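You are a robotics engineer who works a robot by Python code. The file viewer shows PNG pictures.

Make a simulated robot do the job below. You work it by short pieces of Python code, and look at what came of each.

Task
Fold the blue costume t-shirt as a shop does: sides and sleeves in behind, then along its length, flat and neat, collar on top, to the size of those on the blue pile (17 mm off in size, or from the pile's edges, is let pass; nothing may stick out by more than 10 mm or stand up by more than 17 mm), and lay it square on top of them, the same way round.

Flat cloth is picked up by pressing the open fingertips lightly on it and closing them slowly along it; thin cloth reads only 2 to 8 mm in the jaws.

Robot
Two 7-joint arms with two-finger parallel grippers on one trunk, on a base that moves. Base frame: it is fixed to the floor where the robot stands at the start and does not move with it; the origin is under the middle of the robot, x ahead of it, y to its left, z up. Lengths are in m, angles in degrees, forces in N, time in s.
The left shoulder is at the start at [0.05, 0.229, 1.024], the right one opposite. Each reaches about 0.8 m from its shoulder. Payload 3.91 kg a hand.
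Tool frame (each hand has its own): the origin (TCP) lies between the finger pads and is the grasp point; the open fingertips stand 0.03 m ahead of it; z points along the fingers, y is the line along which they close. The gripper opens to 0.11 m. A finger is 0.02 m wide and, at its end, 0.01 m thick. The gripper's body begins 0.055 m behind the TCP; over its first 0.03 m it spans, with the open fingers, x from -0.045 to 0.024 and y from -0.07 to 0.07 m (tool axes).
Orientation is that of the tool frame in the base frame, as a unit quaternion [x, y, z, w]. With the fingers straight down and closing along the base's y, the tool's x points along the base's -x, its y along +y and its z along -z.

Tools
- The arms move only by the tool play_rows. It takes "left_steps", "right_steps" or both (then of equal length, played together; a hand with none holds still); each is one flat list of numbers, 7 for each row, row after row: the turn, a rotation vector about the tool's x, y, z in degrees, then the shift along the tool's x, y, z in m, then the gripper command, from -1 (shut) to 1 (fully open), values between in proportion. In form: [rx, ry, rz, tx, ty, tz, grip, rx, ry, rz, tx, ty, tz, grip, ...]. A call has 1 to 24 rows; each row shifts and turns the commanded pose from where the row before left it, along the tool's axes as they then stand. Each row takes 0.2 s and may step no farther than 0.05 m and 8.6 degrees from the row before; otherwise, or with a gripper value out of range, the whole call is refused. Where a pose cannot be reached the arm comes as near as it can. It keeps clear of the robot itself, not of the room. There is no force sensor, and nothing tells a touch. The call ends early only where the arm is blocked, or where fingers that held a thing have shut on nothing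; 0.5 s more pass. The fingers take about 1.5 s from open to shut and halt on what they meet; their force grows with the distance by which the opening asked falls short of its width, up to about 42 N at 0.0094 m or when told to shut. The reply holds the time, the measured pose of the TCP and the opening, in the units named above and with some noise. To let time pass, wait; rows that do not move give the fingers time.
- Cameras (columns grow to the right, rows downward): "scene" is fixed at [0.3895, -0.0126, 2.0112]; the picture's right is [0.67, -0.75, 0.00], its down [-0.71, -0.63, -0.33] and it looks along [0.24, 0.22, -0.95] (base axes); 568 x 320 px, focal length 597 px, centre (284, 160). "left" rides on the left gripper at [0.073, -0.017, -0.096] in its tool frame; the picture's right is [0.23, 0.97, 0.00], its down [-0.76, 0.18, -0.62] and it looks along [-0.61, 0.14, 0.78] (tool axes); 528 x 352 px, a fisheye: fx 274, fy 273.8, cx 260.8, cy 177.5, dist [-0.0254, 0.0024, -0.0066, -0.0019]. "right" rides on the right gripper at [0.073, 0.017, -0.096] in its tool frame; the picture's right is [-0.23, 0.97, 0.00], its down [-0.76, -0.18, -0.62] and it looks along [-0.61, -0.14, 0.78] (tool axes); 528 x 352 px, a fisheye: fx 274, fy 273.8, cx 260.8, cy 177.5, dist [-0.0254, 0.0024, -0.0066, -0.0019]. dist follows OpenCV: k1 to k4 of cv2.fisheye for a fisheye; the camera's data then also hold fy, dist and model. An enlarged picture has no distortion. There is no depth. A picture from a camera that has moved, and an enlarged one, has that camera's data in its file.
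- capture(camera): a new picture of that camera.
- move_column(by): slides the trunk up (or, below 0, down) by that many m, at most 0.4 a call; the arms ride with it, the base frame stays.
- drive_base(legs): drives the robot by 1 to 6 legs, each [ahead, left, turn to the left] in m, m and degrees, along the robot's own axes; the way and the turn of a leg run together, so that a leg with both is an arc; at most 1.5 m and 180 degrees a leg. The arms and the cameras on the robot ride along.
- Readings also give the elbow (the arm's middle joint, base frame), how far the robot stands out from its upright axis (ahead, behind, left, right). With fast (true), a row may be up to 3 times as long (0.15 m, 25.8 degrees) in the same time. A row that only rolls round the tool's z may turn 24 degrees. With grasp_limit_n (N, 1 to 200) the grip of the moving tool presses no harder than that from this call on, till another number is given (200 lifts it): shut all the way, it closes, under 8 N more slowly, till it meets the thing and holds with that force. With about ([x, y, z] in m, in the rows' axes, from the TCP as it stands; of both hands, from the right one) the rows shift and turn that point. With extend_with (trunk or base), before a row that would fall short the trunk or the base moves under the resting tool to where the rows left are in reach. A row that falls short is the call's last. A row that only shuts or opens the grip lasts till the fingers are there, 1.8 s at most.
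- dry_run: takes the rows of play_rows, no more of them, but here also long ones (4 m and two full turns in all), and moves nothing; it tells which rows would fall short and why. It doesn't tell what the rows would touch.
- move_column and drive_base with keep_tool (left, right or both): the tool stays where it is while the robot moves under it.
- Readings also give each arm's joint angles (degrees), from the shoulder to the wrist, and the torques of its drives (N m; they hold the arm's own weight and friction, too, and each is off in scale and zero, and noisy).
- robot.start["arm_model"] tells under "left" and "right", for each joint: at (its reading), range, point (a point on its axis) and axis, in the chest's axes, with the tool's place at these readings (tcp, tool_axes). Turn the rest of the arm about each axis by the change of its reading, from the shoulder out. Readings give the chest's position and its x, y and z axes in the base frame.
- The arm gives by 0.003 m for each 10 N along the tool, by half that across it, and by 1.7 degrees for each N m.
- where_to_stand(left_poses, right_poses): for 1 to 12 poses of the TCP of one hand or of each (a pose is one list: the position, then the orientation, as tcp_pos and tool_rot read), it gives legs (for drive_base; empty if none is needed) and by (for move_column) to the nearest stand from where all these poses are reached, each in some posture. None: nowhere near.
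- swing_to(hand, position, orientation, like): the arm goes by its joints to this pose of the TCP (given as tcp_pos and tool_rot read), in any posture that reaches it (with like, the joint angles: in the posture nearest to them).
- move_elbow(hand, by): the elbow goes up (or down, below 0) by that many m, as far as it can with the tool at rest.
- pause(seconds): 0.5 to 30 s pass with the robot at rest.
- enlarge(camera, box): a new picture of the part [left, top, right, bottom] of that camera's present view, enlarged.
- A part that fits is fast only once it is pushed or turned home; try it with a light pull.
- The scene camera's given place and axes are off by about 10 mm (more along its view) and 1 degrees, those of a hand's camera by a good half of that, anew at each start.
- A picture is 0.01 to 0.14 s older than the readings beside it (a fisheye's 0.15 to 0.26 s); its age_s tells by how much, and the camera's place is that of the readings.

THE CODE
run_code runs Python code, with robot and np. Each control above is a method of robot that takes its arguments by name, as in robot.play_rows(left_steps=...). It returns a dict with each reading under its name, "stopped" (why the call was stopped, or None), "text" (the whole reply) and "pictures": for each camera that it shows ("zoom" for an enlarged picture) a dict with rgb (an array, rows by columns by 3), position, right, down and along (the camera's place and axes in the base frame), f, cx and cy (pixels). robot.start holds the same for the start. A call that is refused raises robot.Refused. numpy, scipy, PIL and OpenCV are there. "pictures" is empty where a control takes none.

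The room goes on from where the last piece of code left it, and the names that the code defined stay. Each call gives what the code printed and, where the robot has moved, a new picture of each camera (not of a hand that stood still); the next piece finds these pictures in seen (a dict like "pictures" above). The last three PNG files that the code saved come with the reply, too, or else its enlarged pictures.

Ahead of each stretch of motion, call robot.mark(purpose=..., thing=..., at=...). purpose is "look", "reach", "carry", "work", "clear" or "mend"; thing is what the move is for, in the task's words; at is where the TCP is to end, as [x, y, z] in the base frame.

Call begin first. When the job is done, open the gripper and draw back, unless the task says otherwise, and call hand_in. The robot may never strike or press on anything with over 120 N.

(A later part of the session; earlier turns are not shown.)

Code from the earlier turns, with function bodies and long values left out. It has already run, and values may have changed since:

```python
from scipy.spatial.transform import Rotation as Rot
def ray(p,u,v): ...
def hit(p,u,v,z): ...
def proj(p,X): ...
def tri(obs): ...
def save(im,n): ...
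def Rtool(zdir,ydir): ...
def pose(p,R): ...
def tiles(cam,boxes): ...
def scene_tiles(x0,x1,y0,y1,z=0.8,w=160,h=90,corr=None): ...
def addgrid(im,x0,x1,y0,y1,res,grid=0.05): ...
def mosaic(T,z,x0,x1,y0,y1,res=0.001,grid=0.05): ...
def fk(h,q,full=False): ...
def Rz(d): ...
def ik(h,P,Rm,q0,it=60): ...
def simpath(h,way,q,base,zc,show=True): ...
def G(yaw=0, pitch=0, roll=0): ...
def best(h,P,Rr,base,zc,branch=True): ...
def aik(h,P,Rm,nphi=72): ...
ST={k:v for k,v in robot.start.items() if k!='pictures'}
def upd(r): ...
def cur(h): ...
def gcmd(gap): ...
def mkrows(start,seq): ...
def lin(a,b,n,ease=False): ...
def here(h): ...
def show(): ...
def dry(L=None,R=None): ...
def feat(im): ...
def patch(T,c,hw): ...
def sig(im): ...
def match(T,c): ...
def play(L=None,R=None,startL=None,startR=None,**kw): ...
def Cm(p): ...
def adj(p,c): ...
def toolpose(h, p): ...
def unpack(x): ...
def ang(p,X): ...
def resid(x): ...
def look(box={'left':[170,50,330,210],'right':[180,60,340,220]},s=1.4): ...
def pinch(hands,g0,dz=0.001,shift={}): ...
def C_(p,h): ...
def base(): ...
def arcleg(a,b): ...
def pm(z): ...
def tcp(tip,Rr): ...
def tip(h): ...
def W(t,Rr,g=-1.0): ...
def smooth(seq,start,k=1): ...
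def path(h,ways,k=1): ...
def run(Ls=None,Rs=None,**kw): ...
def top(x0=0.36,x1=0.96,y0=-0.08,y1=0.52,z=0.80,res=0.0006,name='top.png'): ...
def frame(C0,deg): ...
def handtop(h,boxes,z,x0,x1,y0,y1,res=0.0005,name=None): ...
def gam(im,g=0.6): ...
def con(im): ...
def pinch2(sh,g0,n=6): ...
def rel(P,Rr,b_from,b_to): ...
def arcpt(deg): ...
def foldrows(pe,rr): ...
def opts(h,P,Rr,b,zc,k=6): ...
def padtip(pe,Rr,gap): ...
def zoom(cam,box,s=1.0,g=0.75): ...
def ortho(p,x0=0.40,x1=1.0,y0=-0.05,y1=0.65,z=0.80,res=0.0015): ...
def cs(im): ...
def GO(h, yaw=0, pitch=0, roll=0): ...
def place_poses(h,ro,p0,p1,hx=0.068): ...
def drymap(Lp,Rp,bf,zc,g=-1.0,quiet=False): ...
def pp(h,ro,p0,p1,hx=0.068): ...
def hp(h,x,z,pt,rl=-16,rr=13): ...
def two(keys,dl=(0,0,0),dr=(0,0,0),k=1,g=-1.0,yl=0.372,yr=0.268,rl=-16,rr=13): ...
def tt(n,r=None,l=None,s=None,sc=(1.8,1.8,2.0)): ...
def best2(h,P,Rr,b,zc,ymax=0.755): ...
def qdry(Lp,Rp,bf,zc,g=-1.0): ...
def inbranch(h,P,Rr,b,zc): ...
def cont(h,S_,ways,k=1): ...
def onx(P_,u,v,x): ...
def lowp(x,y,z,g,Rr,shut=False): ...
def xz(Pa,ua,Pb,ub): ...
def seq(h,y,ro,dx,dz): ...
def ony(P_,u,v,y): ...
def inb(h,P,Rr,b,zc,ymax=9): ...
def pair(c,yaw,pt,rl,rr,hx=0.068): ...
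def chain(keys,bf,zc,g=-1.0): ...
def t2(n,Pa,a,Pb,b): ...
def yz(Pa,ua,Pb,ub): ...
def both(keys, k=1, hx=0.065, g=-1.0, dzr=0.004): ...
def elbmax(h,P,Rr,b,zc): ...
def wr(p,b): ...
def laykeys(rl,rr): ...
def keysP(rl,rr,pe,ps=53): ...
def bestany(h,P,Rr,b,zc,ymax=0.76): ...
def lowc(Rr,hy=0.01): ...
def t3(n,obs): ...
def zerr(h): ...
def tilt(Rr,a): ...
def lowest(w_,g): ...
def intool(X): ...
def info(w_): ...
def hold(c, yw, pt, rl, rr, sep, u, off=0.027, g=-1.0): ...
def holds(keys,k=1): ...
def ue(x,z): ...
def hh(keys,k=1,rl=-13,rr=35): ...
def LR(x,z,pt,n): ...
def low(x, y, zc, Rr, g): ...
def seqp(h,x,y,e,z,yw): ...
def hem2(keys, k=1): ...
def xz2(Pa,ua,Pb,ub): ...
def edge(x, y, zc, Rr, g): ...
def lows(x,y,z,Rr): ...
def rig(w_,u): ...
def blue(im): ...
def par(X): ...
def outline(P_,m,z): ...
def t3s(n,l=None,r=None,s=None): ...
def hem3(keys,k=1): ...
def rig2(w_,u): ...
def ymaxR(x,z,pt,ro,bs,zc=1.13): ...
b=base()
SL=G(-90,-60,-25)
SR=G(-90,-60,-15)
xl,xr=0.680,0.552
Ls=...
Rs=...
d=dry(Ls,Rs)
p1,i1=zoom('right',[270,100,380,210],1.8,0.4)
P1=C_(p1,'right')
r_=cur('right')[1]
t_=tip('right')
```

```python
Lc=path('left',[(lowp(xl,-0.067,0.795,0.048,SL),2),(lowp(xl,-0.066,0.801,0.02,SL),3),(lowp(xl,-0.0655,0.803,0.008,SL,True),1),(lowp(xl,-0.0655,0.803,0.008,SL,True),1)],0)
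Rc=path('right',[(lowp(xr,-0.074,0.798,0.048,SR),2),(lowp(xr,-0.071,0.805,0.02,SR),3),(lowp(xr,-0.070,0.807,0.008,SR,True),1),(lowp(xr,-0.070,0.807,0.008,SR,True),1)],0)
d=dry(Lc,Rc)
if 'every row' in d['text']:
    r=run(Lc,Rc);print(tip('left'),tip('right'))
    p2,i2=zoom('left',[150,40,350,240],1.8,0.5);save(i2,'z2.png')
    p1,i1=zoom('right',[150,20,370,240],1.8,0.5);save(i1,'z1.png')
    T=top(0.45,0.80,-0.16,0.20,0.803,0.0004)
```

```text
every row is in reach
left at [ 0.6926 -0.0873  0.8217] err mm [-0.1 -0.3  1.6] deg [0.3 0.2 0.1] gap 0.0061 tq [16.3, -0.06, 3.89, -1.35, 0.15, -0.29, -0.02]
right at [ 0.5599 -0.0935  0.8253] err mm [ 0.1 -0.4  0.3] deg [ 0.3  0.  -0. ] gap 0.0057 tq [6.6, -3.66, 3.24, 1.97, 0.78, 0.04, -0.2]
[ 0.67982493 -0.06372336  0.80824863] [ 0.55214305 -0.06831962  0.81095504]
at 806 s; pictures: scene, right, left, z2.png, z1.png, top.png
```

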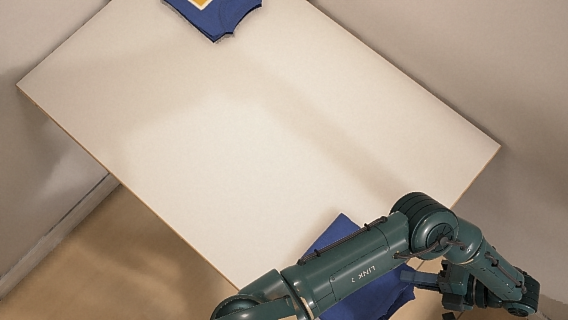

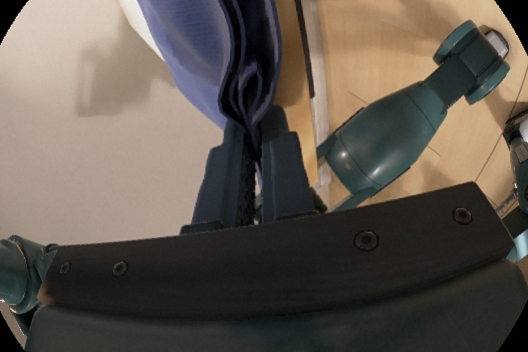

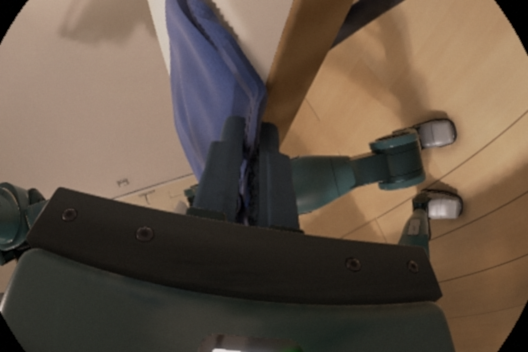

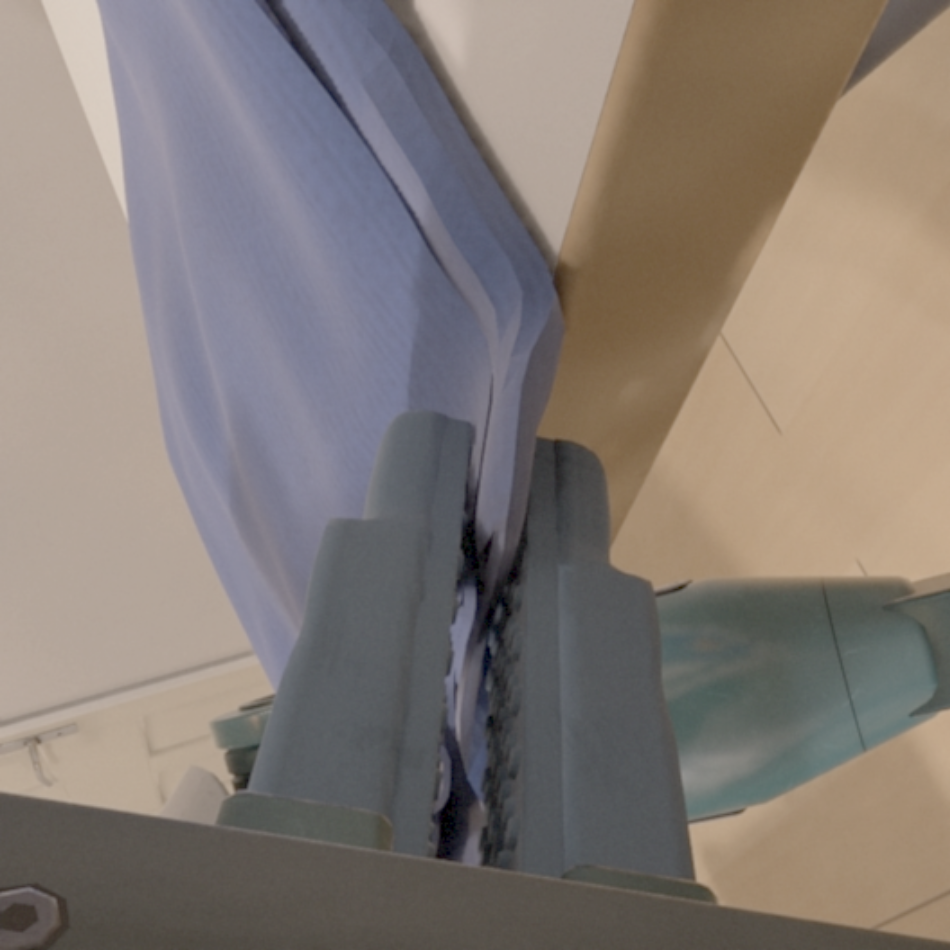

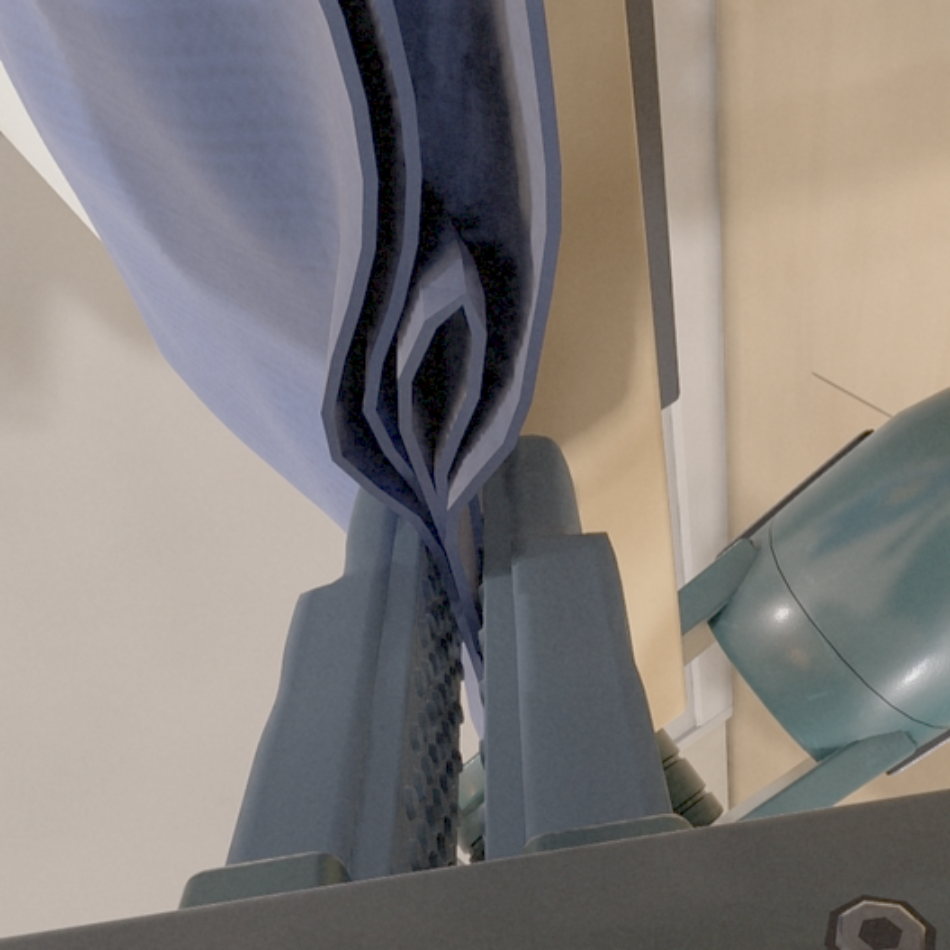

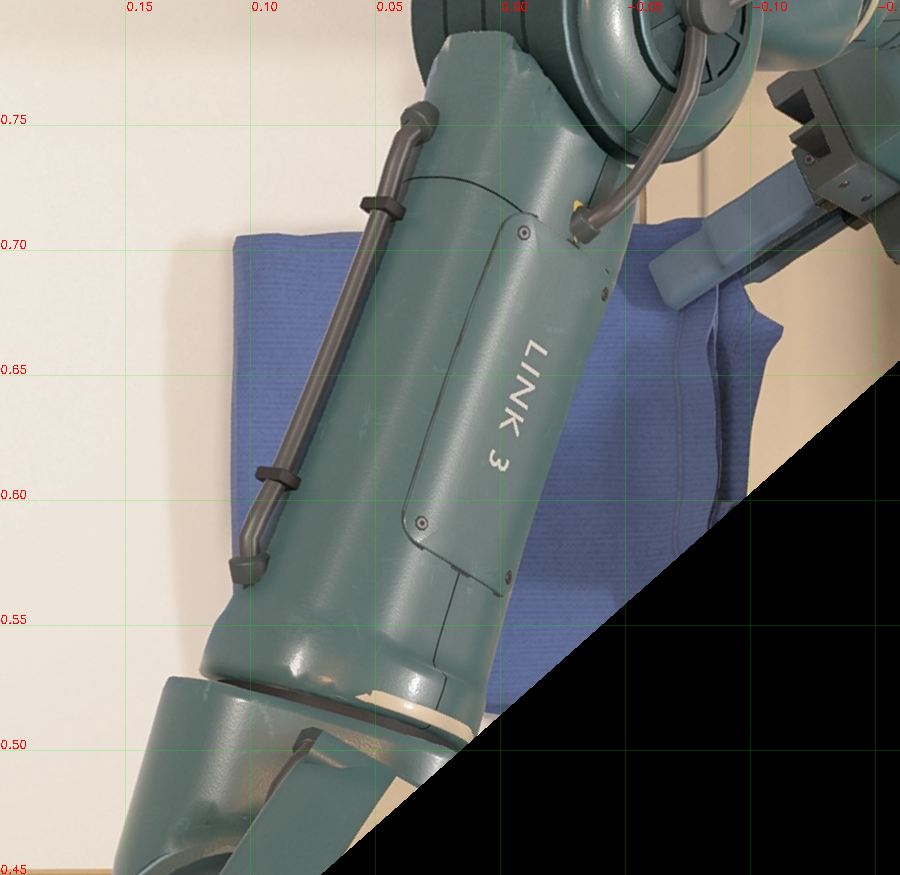

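```python
def both2(keys,k=1,hx=0.064,g=-1.0):
    # keys: centre, yaw, pitch, roll L, roll R, rows, side (-1: fold lies behind the heading, 0: hanging, +1: ahead)
    out=[]
    for h,s in (('left',1),('right',-1)):
        ways=[]
        for c,yw,pt,rl,rr,n,sd in keys:
            al=Rz(yw).apply([sd,0,0])+np.array([0,0,-np.sqrt(max(0,1-sd*sd))])
            ways.append((W(np.array(c,float)+Rz(yw).apply([0,s*hx,0])+s*0.0023*al+[0,0,0.0035 if s<0 else 0],G(yw,pt,rl if s>0 else rr),g),n))
        out.append(path(h,ways,k))
    return out
b=base()
K1=[((0.616,-0.062,0.834),-90,-53,-25,-15,2,-1),((0.616,-0.042,0.888),-90,-37,-25,-15,3,-0.85),((0.620,-0.022,0.95),-90,-24,-25,-14,3,-0.5),((0.628,-0.020,1.0),-88,-15,-25,-13,3,0),((0.640,-0.04,1.035),-82,-9,-25,-13,3,0)]
K2=[((0.665,-0.125,1.045),-62,0,-25,-14,5,0),(wr([0.52,-0.02,1.045],b),b[2]+2,14,-26,-15,7,0)]
Ls,Rs=both2(K1);d=dry(Ls,Rs)
if 'every row' in d['text']:
    robot.mark(purpose='carry',thing='blue costume t-shirt (to the blue pile)',at=[0.71,-0.03,1.06])
    r=run(Ls,Rs);show()
    look({'left':[100,0,400,240],'right':[100,0,400,240]},1.4)
    Ls,Rs=both2(K2);d=dry(Ls,Rs)
```

```text
right hand would fall short: row 14 (row 14: joint 2 at its end (1 is at the shoulder); short by 0.009 m and 2.0 degrees; no clear posture reaches the last pose from here; it does with the base 0.071 m ahead and 0.071 to the left; it does with the tool turned by [23.0, -17.0, -8.0] degrees about the base axes; with extend_with the robot looks for a place from which the rows are in reach)
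at 806 s; pictures: scene
```

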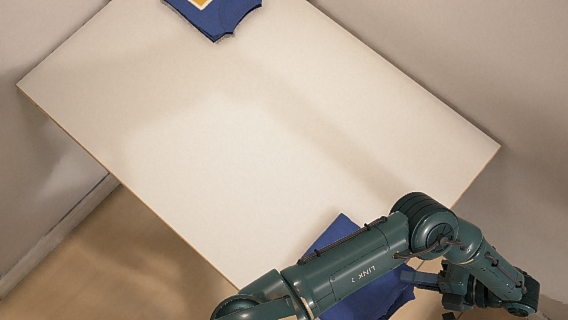

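```python
K1=[((0.616,-0.062,0.834),-90,-53,-25,-15,2,-1),((0.616,-0.044,0.888),-90,-39,-25,-15,3,-0.85),((0.620,-0.032,0.95),-90,-28,-25,-13,3,-0.5),((0.628,-0.042,1.0),-87,-21,-24,-11,3,0),((0.642,-0.08,1.03),-79,-14,-24,-11,3,0)]
K2=[((0.668,-0.17,1.04),-58,-2,-24,-12,5,0),(wr([0.52,-0.02,1.04],b),b[2]+2,14,-25,-14,5,0)]
Ls,Rs=both2(K1+K2);d=dry(Ls,Rs)
```

```text
every row is in reach
at 806 s; pictures: scene
```

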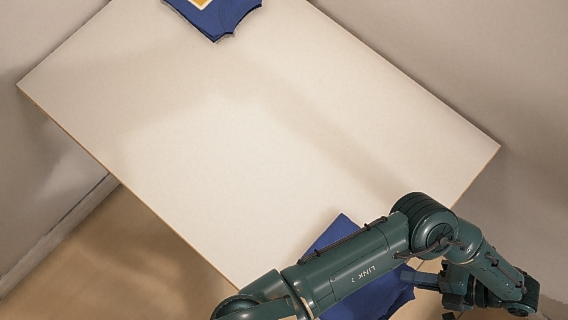

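```python
K2=[((0.668,-0.17,1.04),-58,-2,-24,-12,6,0),(wr([0.52,-0.02,1.04],b),b[2]+2,14,-25,-14,7,0)]
Ls,Rs=both2(K1+K2)
robot.mark(purpose='carry',thing='blue costume t-shirt (to the blue pile)',at=[0.85,0.73,1.02])
r=run(Ls[:14],Rs[:14])
if not r['stopped'] and min(ST['left_finger_gap'],ST['right_finger_gap'])>0.004:
    r=run(Ls[14:],Rs[14:])
show()
look({'left':[100,0,400,240],'right':[100,0,400,240]},1.4)
```

```text
left at [ 0.7172 -0.0737  1.0528] err mm [-0.4 -1.3  0.6] deg [ 0.1 -0.2 -0.1] gap 0.0057 tq [13.67, -1.56, 6.78, -1.24, 0.29, -0.23, -0.04]
right at [ 0.5863 -0.1     1.0621] err mm [ 0.1 -1.1 -0.1] deg [-0.1  0.2 -0. ] gap 0.0057 tq [7.4, 2.12, 3.15, -0.86, 0.42, -0.05, -0.19]
left at [ 0.7151 -0.306   1.0636] err mm [-0.1 -0.3 -0.5] deg [-0.2  0.1 -0.1] gap 0.0057 tq [15.5, -0.5, 7.67, -2.54, 0.21, 0.75, -0.01]
right at [ 0.6525 -0.4238  1.0736] err mm [-0.3 -0.2 -0.4] deg [ 0.  -0.  -0.1] gap 0.0057 tq [9.46, 0.53, 3.35, -1.83, -0.36, 0.03, -0.22]
left [0.7151, -0.306, 1.0636] [0.843, 0.478, -0.124, 0.214] gap 0.0057 q [127.4, 28.6, -122.5, 95.8, 126.3, -48.1, -39.4] tq [15.5, -0.5, 7.67, -2.54, 0.21, 0.75, -0.01] elb [0.6662, 0.0749, 1.2908]
right [0.6525, -0.4238, 1.0736] [0.851, 0.496, -0.041, 0.166] gap 0.0057 q [114.3, 16.6, -100.9, 84.6, -85.1, 95.4, -25.2] tq [9.46, 0.53, 3.35, -1.83, -0.36, 0.03, -0.22] elb [0.3802, -0.523, 1.2501]
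base [0.2438, -0.1032, -29.6] chest [0.2441, -0.1017, 1.1295] out [0.56, 0.3, 0.44, 0.36] t 813.1
at 814 s; pictures: scene, right, left, look.png
```

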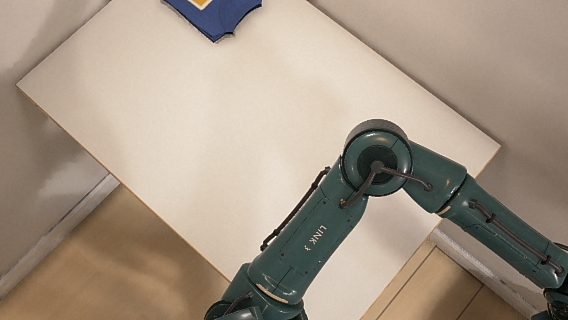

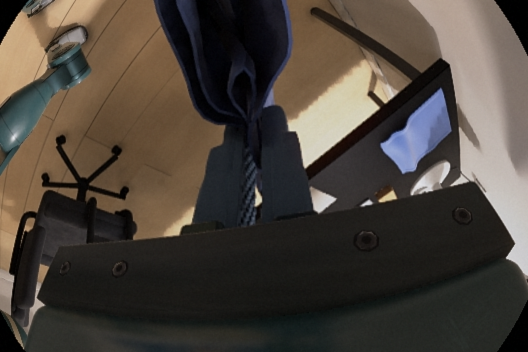

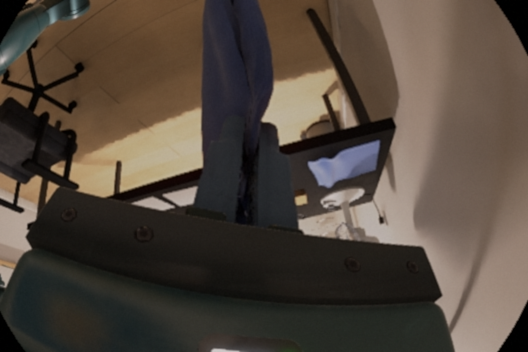

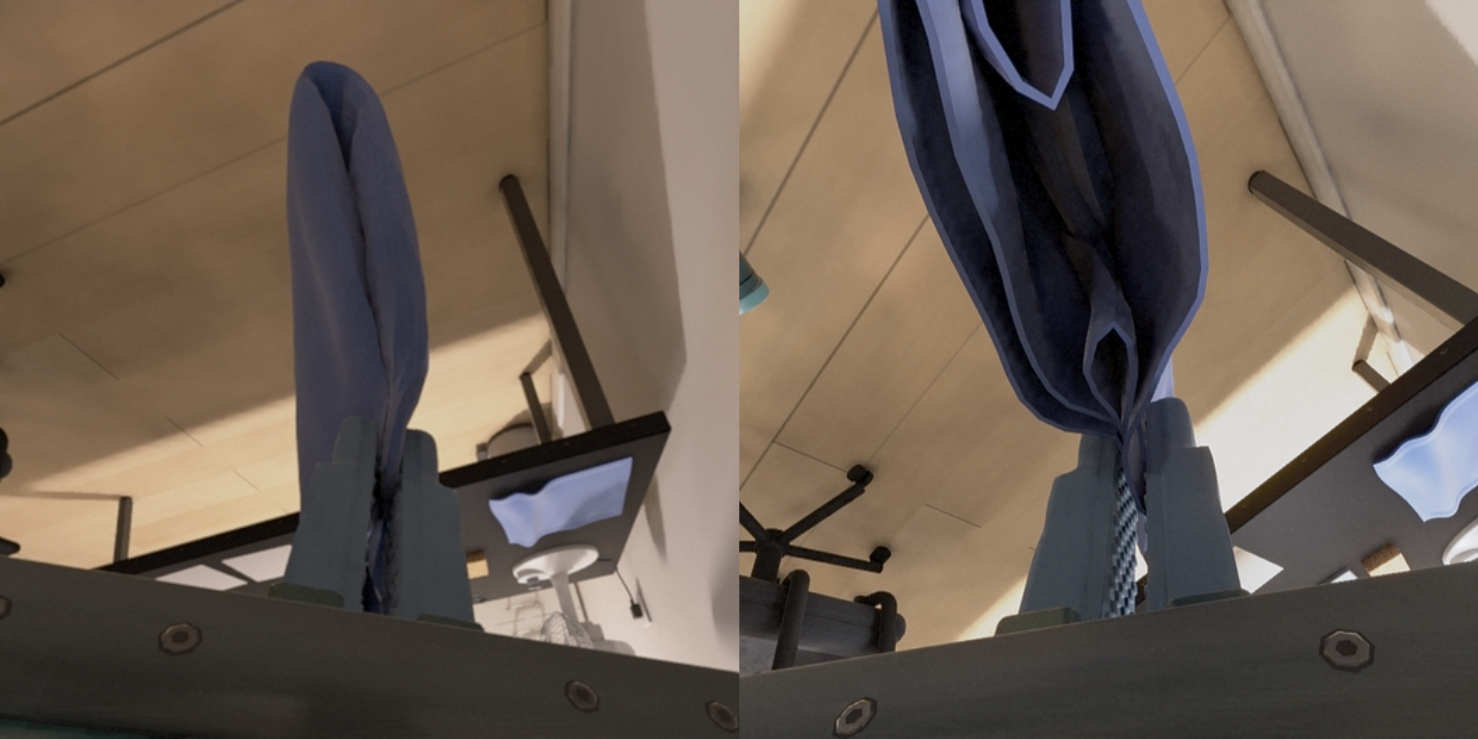

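```python
print(np.linalg.norm(tip('left')-tip('right')))
r=upd(robot.drive_base(legs=[arcleg(base(),(0.23,0.19,37))]));CMD={};show();print(tip('left'),tip('right'))
b=base();BF=(0.285,0.385,25.0)
c,Rr=rel((0.912,0.70,1.035),G(91,58,0),BF,b);yw=91+b[2]-BF[2];print(c,yw)
K3=[(wr([0.62,-0.04,1.04],b),b[2]+33,36,-29,-19,7,0),(c,yw,58,-31,-22,8,0)]
Ls,Rs=both2(K3,hx=0.065);d=dry(Ls,Rs)
look({'left':[100,0,400,240],'right':[100,0,400,240]},1.4)
p3,i3=zoom('scene',[140,0,380,200],2.0,0.55);save(i3,'z3.png')
```

```text
0.12812869771292848
left [0.6235, 0.526, 1.0639] [0.459, 0.854, 0.01, 0.245] gap 0.0057 q [127.4, 28.5, -122.5, 95.9, 126.2, -48.1, -39.4] tq [16.28, 0.01, 6.81, -2.53, 0.14, 0.68, 0.14] elb [0.2588, 0.647, 1.2911]
right [0.7029, 0.4187, 1.0731] [0.456, 0.874, 0.053, 0.161] gap 0.0053 q [114.2, 16.7, -100.9, 84.6, -85.1, 95.4, -25.4] tq [8.54, 1.11, 3.73, -1.57, -0.25, -0.08, -0.26] elb [0.6752, 0.1309, 1.2498]
base [0.2377, 0.192, 34.9] chest [0.2358, 0.1896, 1.1293] out [0.56, 0.3, 0.43, 0.36] t 817.3
[0.63632764 0.51976586 1.03750706] [0.71278756 0.41707524 1.04482287]
[0.80029407 0.60637385 1.035     ] 100.76436661658357
every row is in reach
at 818 s; pictures: scene, right, left, look.png, z3.png
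```

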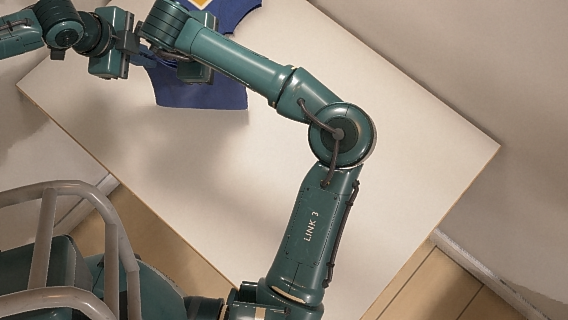

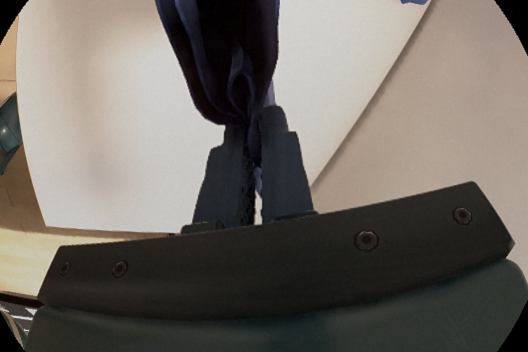

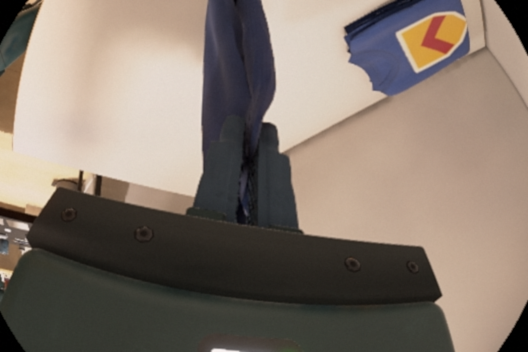

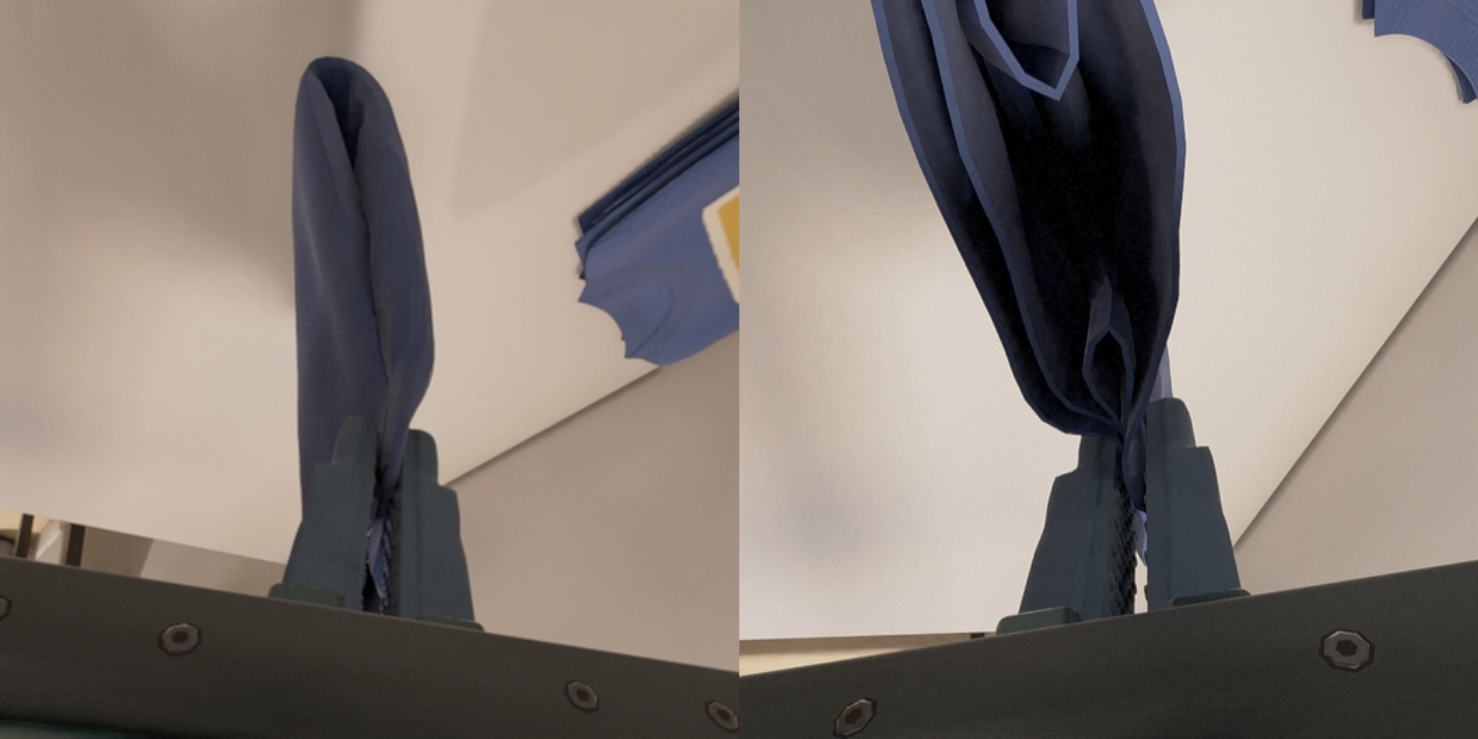

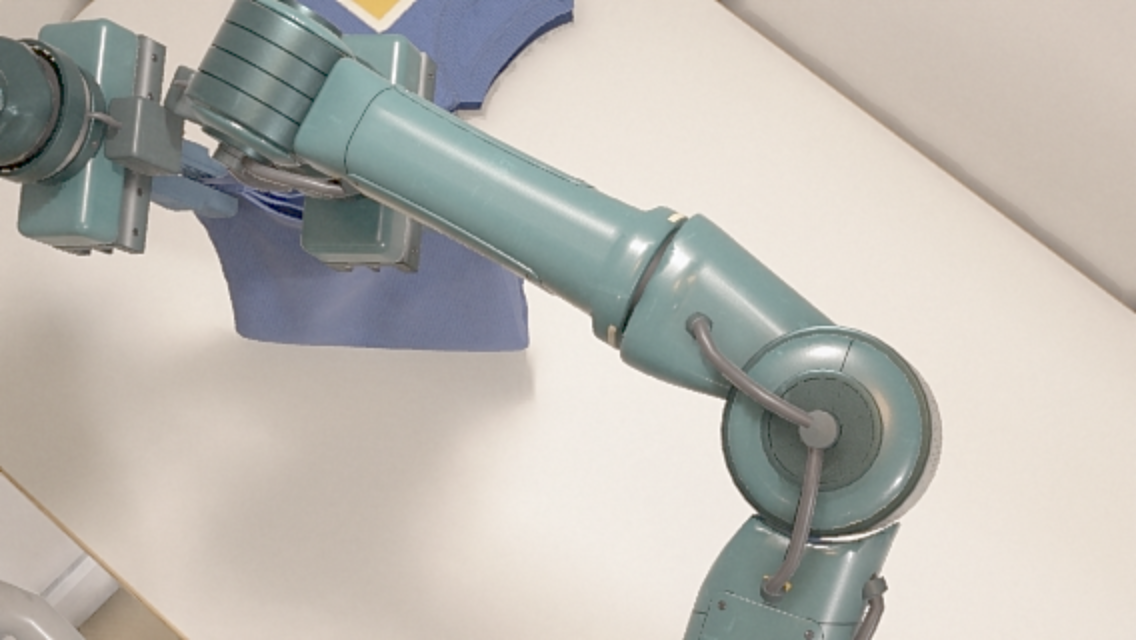

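```python
pA,iA=zoom('left',[335,0,485,110],2.0,0.55);save(iA,'zA.png');PA=C_(pA,'left')
r=run(Ls,Rs);show();print(tip('left'),tip('right'))
for h in('left','right'):
    print(h,'elbow after drive',rel(ST[h+'_elbow'],Rot.identity(),base(),BF)[0].round(3),'tip',rel(tip(h),Rot.identity(),base(),BF)[0].round(4))
```

```text
left at [0.7249 0.5709 1.046 ] err mm [-0.4  1.  -0.3] deg [0.4 0.3 0.1] gap 0.0053 tq [20.47, 3.01, 4.69, -3.03, -0.85, -0.75, 0.17]
right at [0.8568 0.5943 1.0564] err mm [-0.7  1.1  0.9] deg [-0.6  0.5 -0. ] gap 0.0053 tq [10.16, 0.77, 2.69, 0.24, -0.11, -0.8, -0.47]
left [0.7249, 0.5709, 1.046] [0.051, 0.85, 0.49, 0.186] gap 0.0053 q [115.1, -5.2, -125.8, 74.6, 63.9, -81.8, 41.8] tq [20.47, 3.01, 4.69, -3.03, -0.85, -0.75, 0.17] elb [0.4041, 0.532, 1.249]
right [0.8568, 0.5943, 1.0564] [0.013, 0.867, 0.485, 0.118] gap 0.0053 q [90.1, 13.1, -84.4, 47.0, -83.3, 35.0, -114.9] tq [10.16, 0.77, 2.69, 0.24, -0.11, -0.8, -0.47] elb [0.6879, 0.1639, 1.1321]
base [0.2376, 0.1922, 34.9] chest [0.2354, 0.1901, 1.1291] out [0.77, 0.3, 0.3, 0.34] t 821.3
[0.73588763 0.5953258  1.03248511] [0.8633101  0.61941237 1.0413339 ]
left elbow after drive [0.509 0.693 1.249] tip [0.8471 0.6993 1.0325]
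right elbow after drive [0.726 0.282 1.132] tip [0.9767 0.7014 1.0413]
at 821 s; pictures: scene, right, left, zA.png
```

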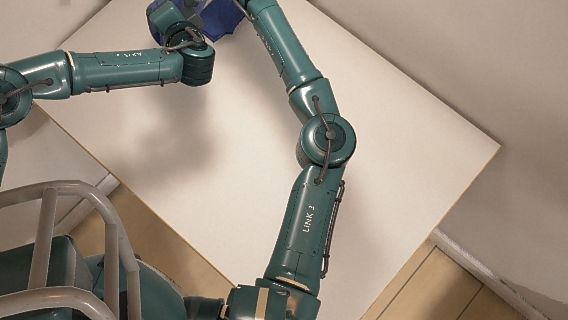

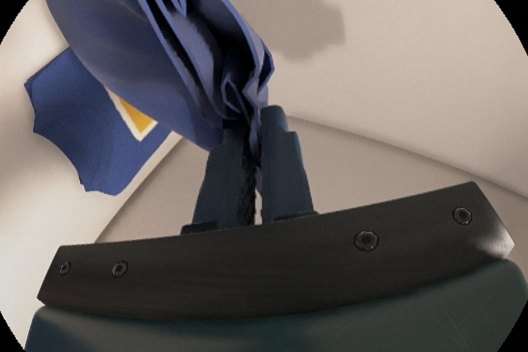

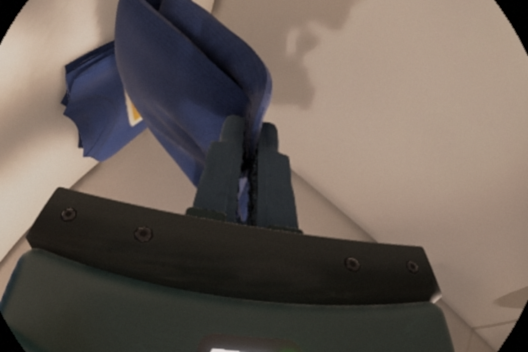

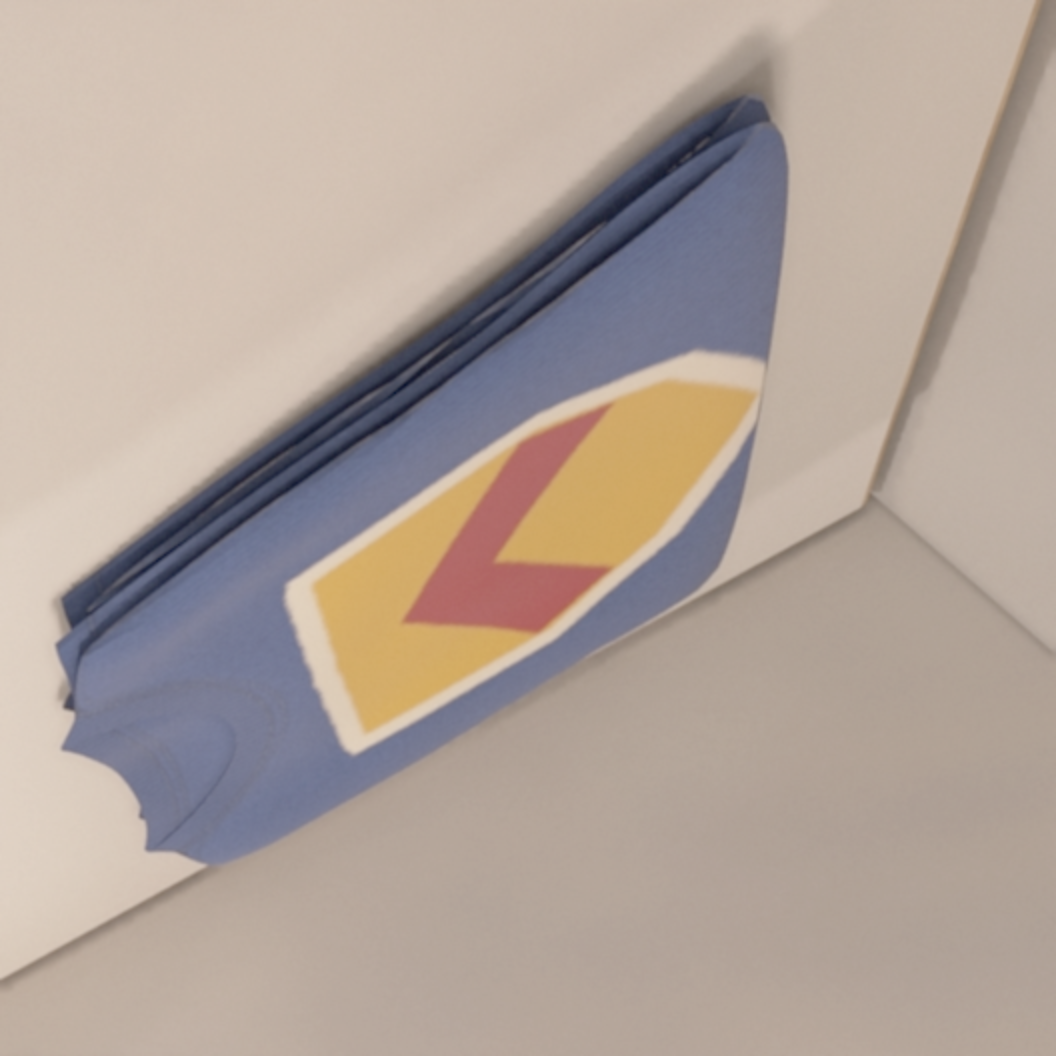

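```python
pB,iB=zoom('left',[50,20,170,170],2.0,0.5);save(iB,'zB.png');PB=C_(pB,'left')
pC,iC=zoom('right',[10,30,190,210],2.0,0.5);save(iC,'zC.png');PC=C_(pC,'right')
p3,i3=zoom('scene',[140,0,290,80],2.0,0.55);save(i3,'z3.png')
```

```text
at 822 s; pictures: zB.png, zC.png, z3.png
```

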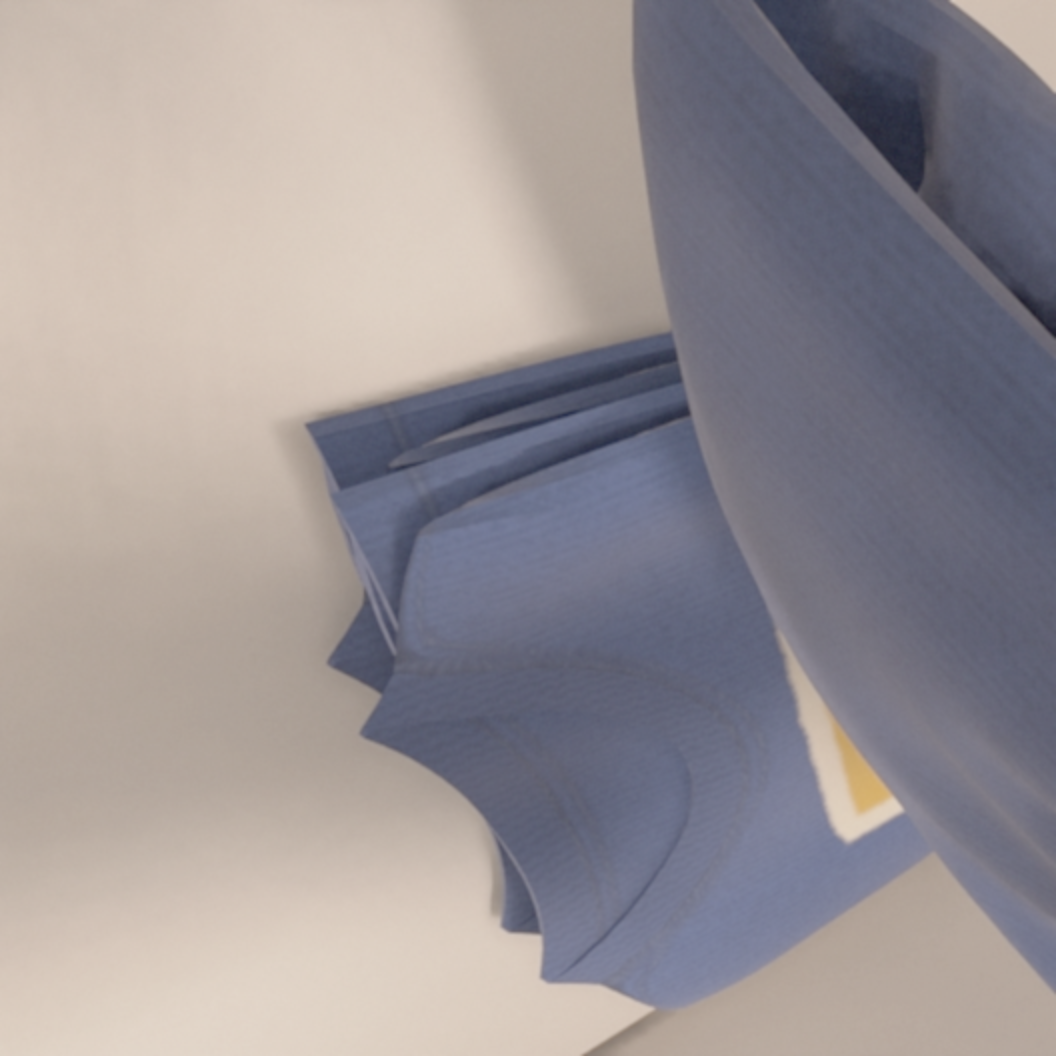

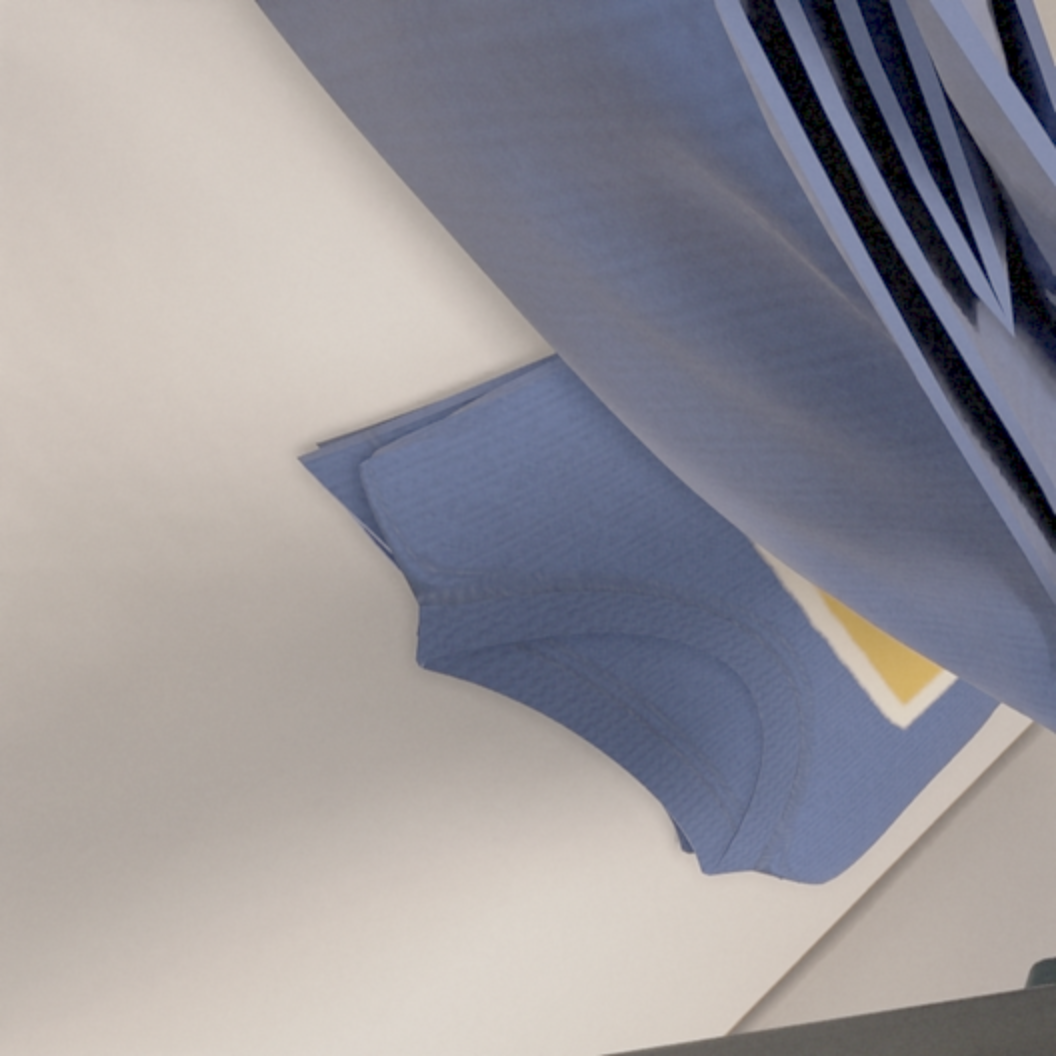

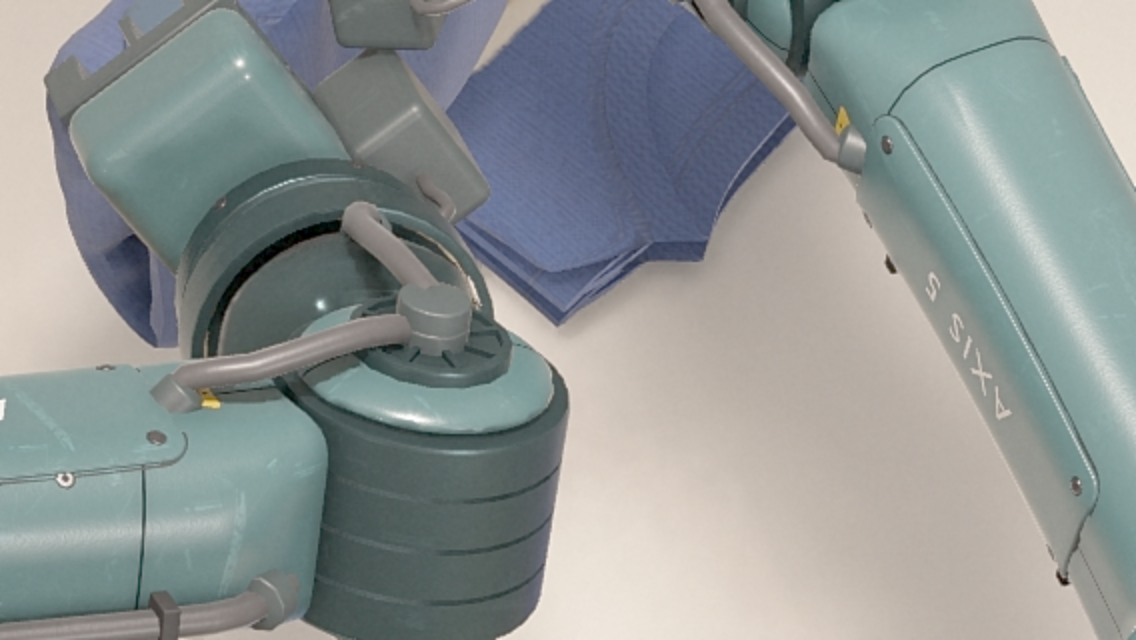

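```python
PS=C_(p3,'scene')
t3('tip near',[(PA,(62,747),2),(PB,(361,735),2),(PC,(418,663),2),(PS,(709,240),2)])
t3('tip near h',[(PA,(62,747),2),(PB,(361,735),2),(PC,(418,663),2)])
t3('tip far',[(PA,(146,849),2),(PB,(543,980),2),(PC,(705,873),2)])
t3('hem top',[(PA,(56,645),2),(PB,(331,492),2),(PC,(298,458),2)])
t3('hem top s',[(PA,(56,645),2),(PB,(331,492),2),(PC,(298,458),2),(PS,(560,311),2)])
t3('hem low',[(PA,(61,599),2),(PB,(306,424),2),(PC,(316,445),2),(PS,(558,325),2)])
t3('shield',[(PA,(355,755),2),(PB,(848,843),2),(PC,(905,729),2)])
for n,(u,v),z in (('foldnear top',(775,125),0.826),('foldnear low',(750,97),0.808),('fold mid',(765,370),0.830),('foldfar',(718,572),0.828),('sh far',(215,863),0.826),('side far',(500,708),0.83),('tablecorner',(868,505),0.7965)):
    print(n,hit(PA,u/2,v/2,z).round(4))
print('sh far',hit(PC,825/2,883/2,0.826).round(4),hit(PC,1000/2,706/2,0.828).round(4),hit(PB,680/2,1008/2,0.826).round(4))
```

```text
tip near [0.8633 0.554  0.8221] [array([ 2.4, -0.5]), array([-1.8,  1.5]), array([-6.9, -4.7]), array([ 3. , -2.1])]
tip near h [0.8665 0.5539 0.8191] [array([ 2.7, -0.9]), array([-3.6,  2.5]), array([-3.2, -1. ])]
tip far [0.9719 0.5582 0.8156] [array([ 3.1, -0.6]), array([-3. ,  2.6]), array([-2.6, -0.7])]
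hem top [0.821  0.5725 0.8135] [array([ 3.2, -2.5]), array([-3.4,  6. ]), array([-5.2, -2.7])]
hem top s [0.8185 0.5726 0.8162] [array([ 3.1, -2.3]), array([-1.2,  4.6]), array([-9. , -7.6]), array([ 3.9, -1.3])]
hem low [0.8216 0.5805 0.7943] [array([ 3.6, -1.9]), array([-2.3,  4. ]), array([-7.2, -6.1]), array([ 3. , -0.5])]
shield [0.9746 0.652  0.8263] [array([ 4.4, -0.7]), array([-1.6,  2.5]), array([-3.2, -0.8])]
foldnear top [0.8134 0.7659 0.826 ]
foldnear low [0.8171 0.7696 0.808 ]
fold mid [0.8893 0.7723 0.83  ]
foldfar [0.9805 0.7721 0.828 ]
sh far [0.9977 0.5797 0.826 ]
side far [0.9895 0.7016 0.83  ]
tablecorner [1.038  0.8369 0.7965]
sh far [1.0086 0.5846 0.826 ] [1.0032 0.7023 0.828 ] [1.003 0.586 0.826]
at 822 s; pictures: none, as the robot has not moved
```

```python
leg=arcleg(base(),(0.284,0.383,25.5));print(leg)
r=upd(robot.drive_base(legs=[leg]));CMD={};show()
print(tip('left').round(4),tip('right').round(4))
p2,i2=zoom('left',[20,0,320,240],1.8,0.5);save(i2,'z2.png')
p1,i1=zoom('right',[0,0,320,240],1.8,0.5);save(i1,'z1.png')
```

```text
[0.13904557867727005, 0.1425672247367126, -9.285021232176646]
left [0.8251, 0.6847, 1.0458] [0.115, 0.844, 0.473, 0.225] gap 0.0053 q [115.1, -5.1, -125.8, 74.8, 63.8, -81.7, 42.1] tq [20.16, 2.68, 4.99, -3.23, -0.79, -0.82, 0.1] elb [0.5018, 0.6961, 1.249]
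right [0.9594, 0.6875, 1.0565] [0.078, 0.863, 0.474, 0.156] gap 0.0053 q [90.1, 13.1, -84.6, 47.1, -83.5, 34.8, -114.7] tq [9.98, 0.19, 2.28, 0.03, -0.08, -0.62, -0.49] elb [0.7271, 0.288, 1.132]
base [0.288, 0.3831, 26.2] chest [0.2835, 0.3831, 1.1292] out [0.77, 0.3, 0.3, 0.34] t 824.2
[0.8398 0.7071 1.0323] [0.9697 0.7113 1.0414]
at 824 s; pictures: scene, right, left, z2.png, z1.png
```

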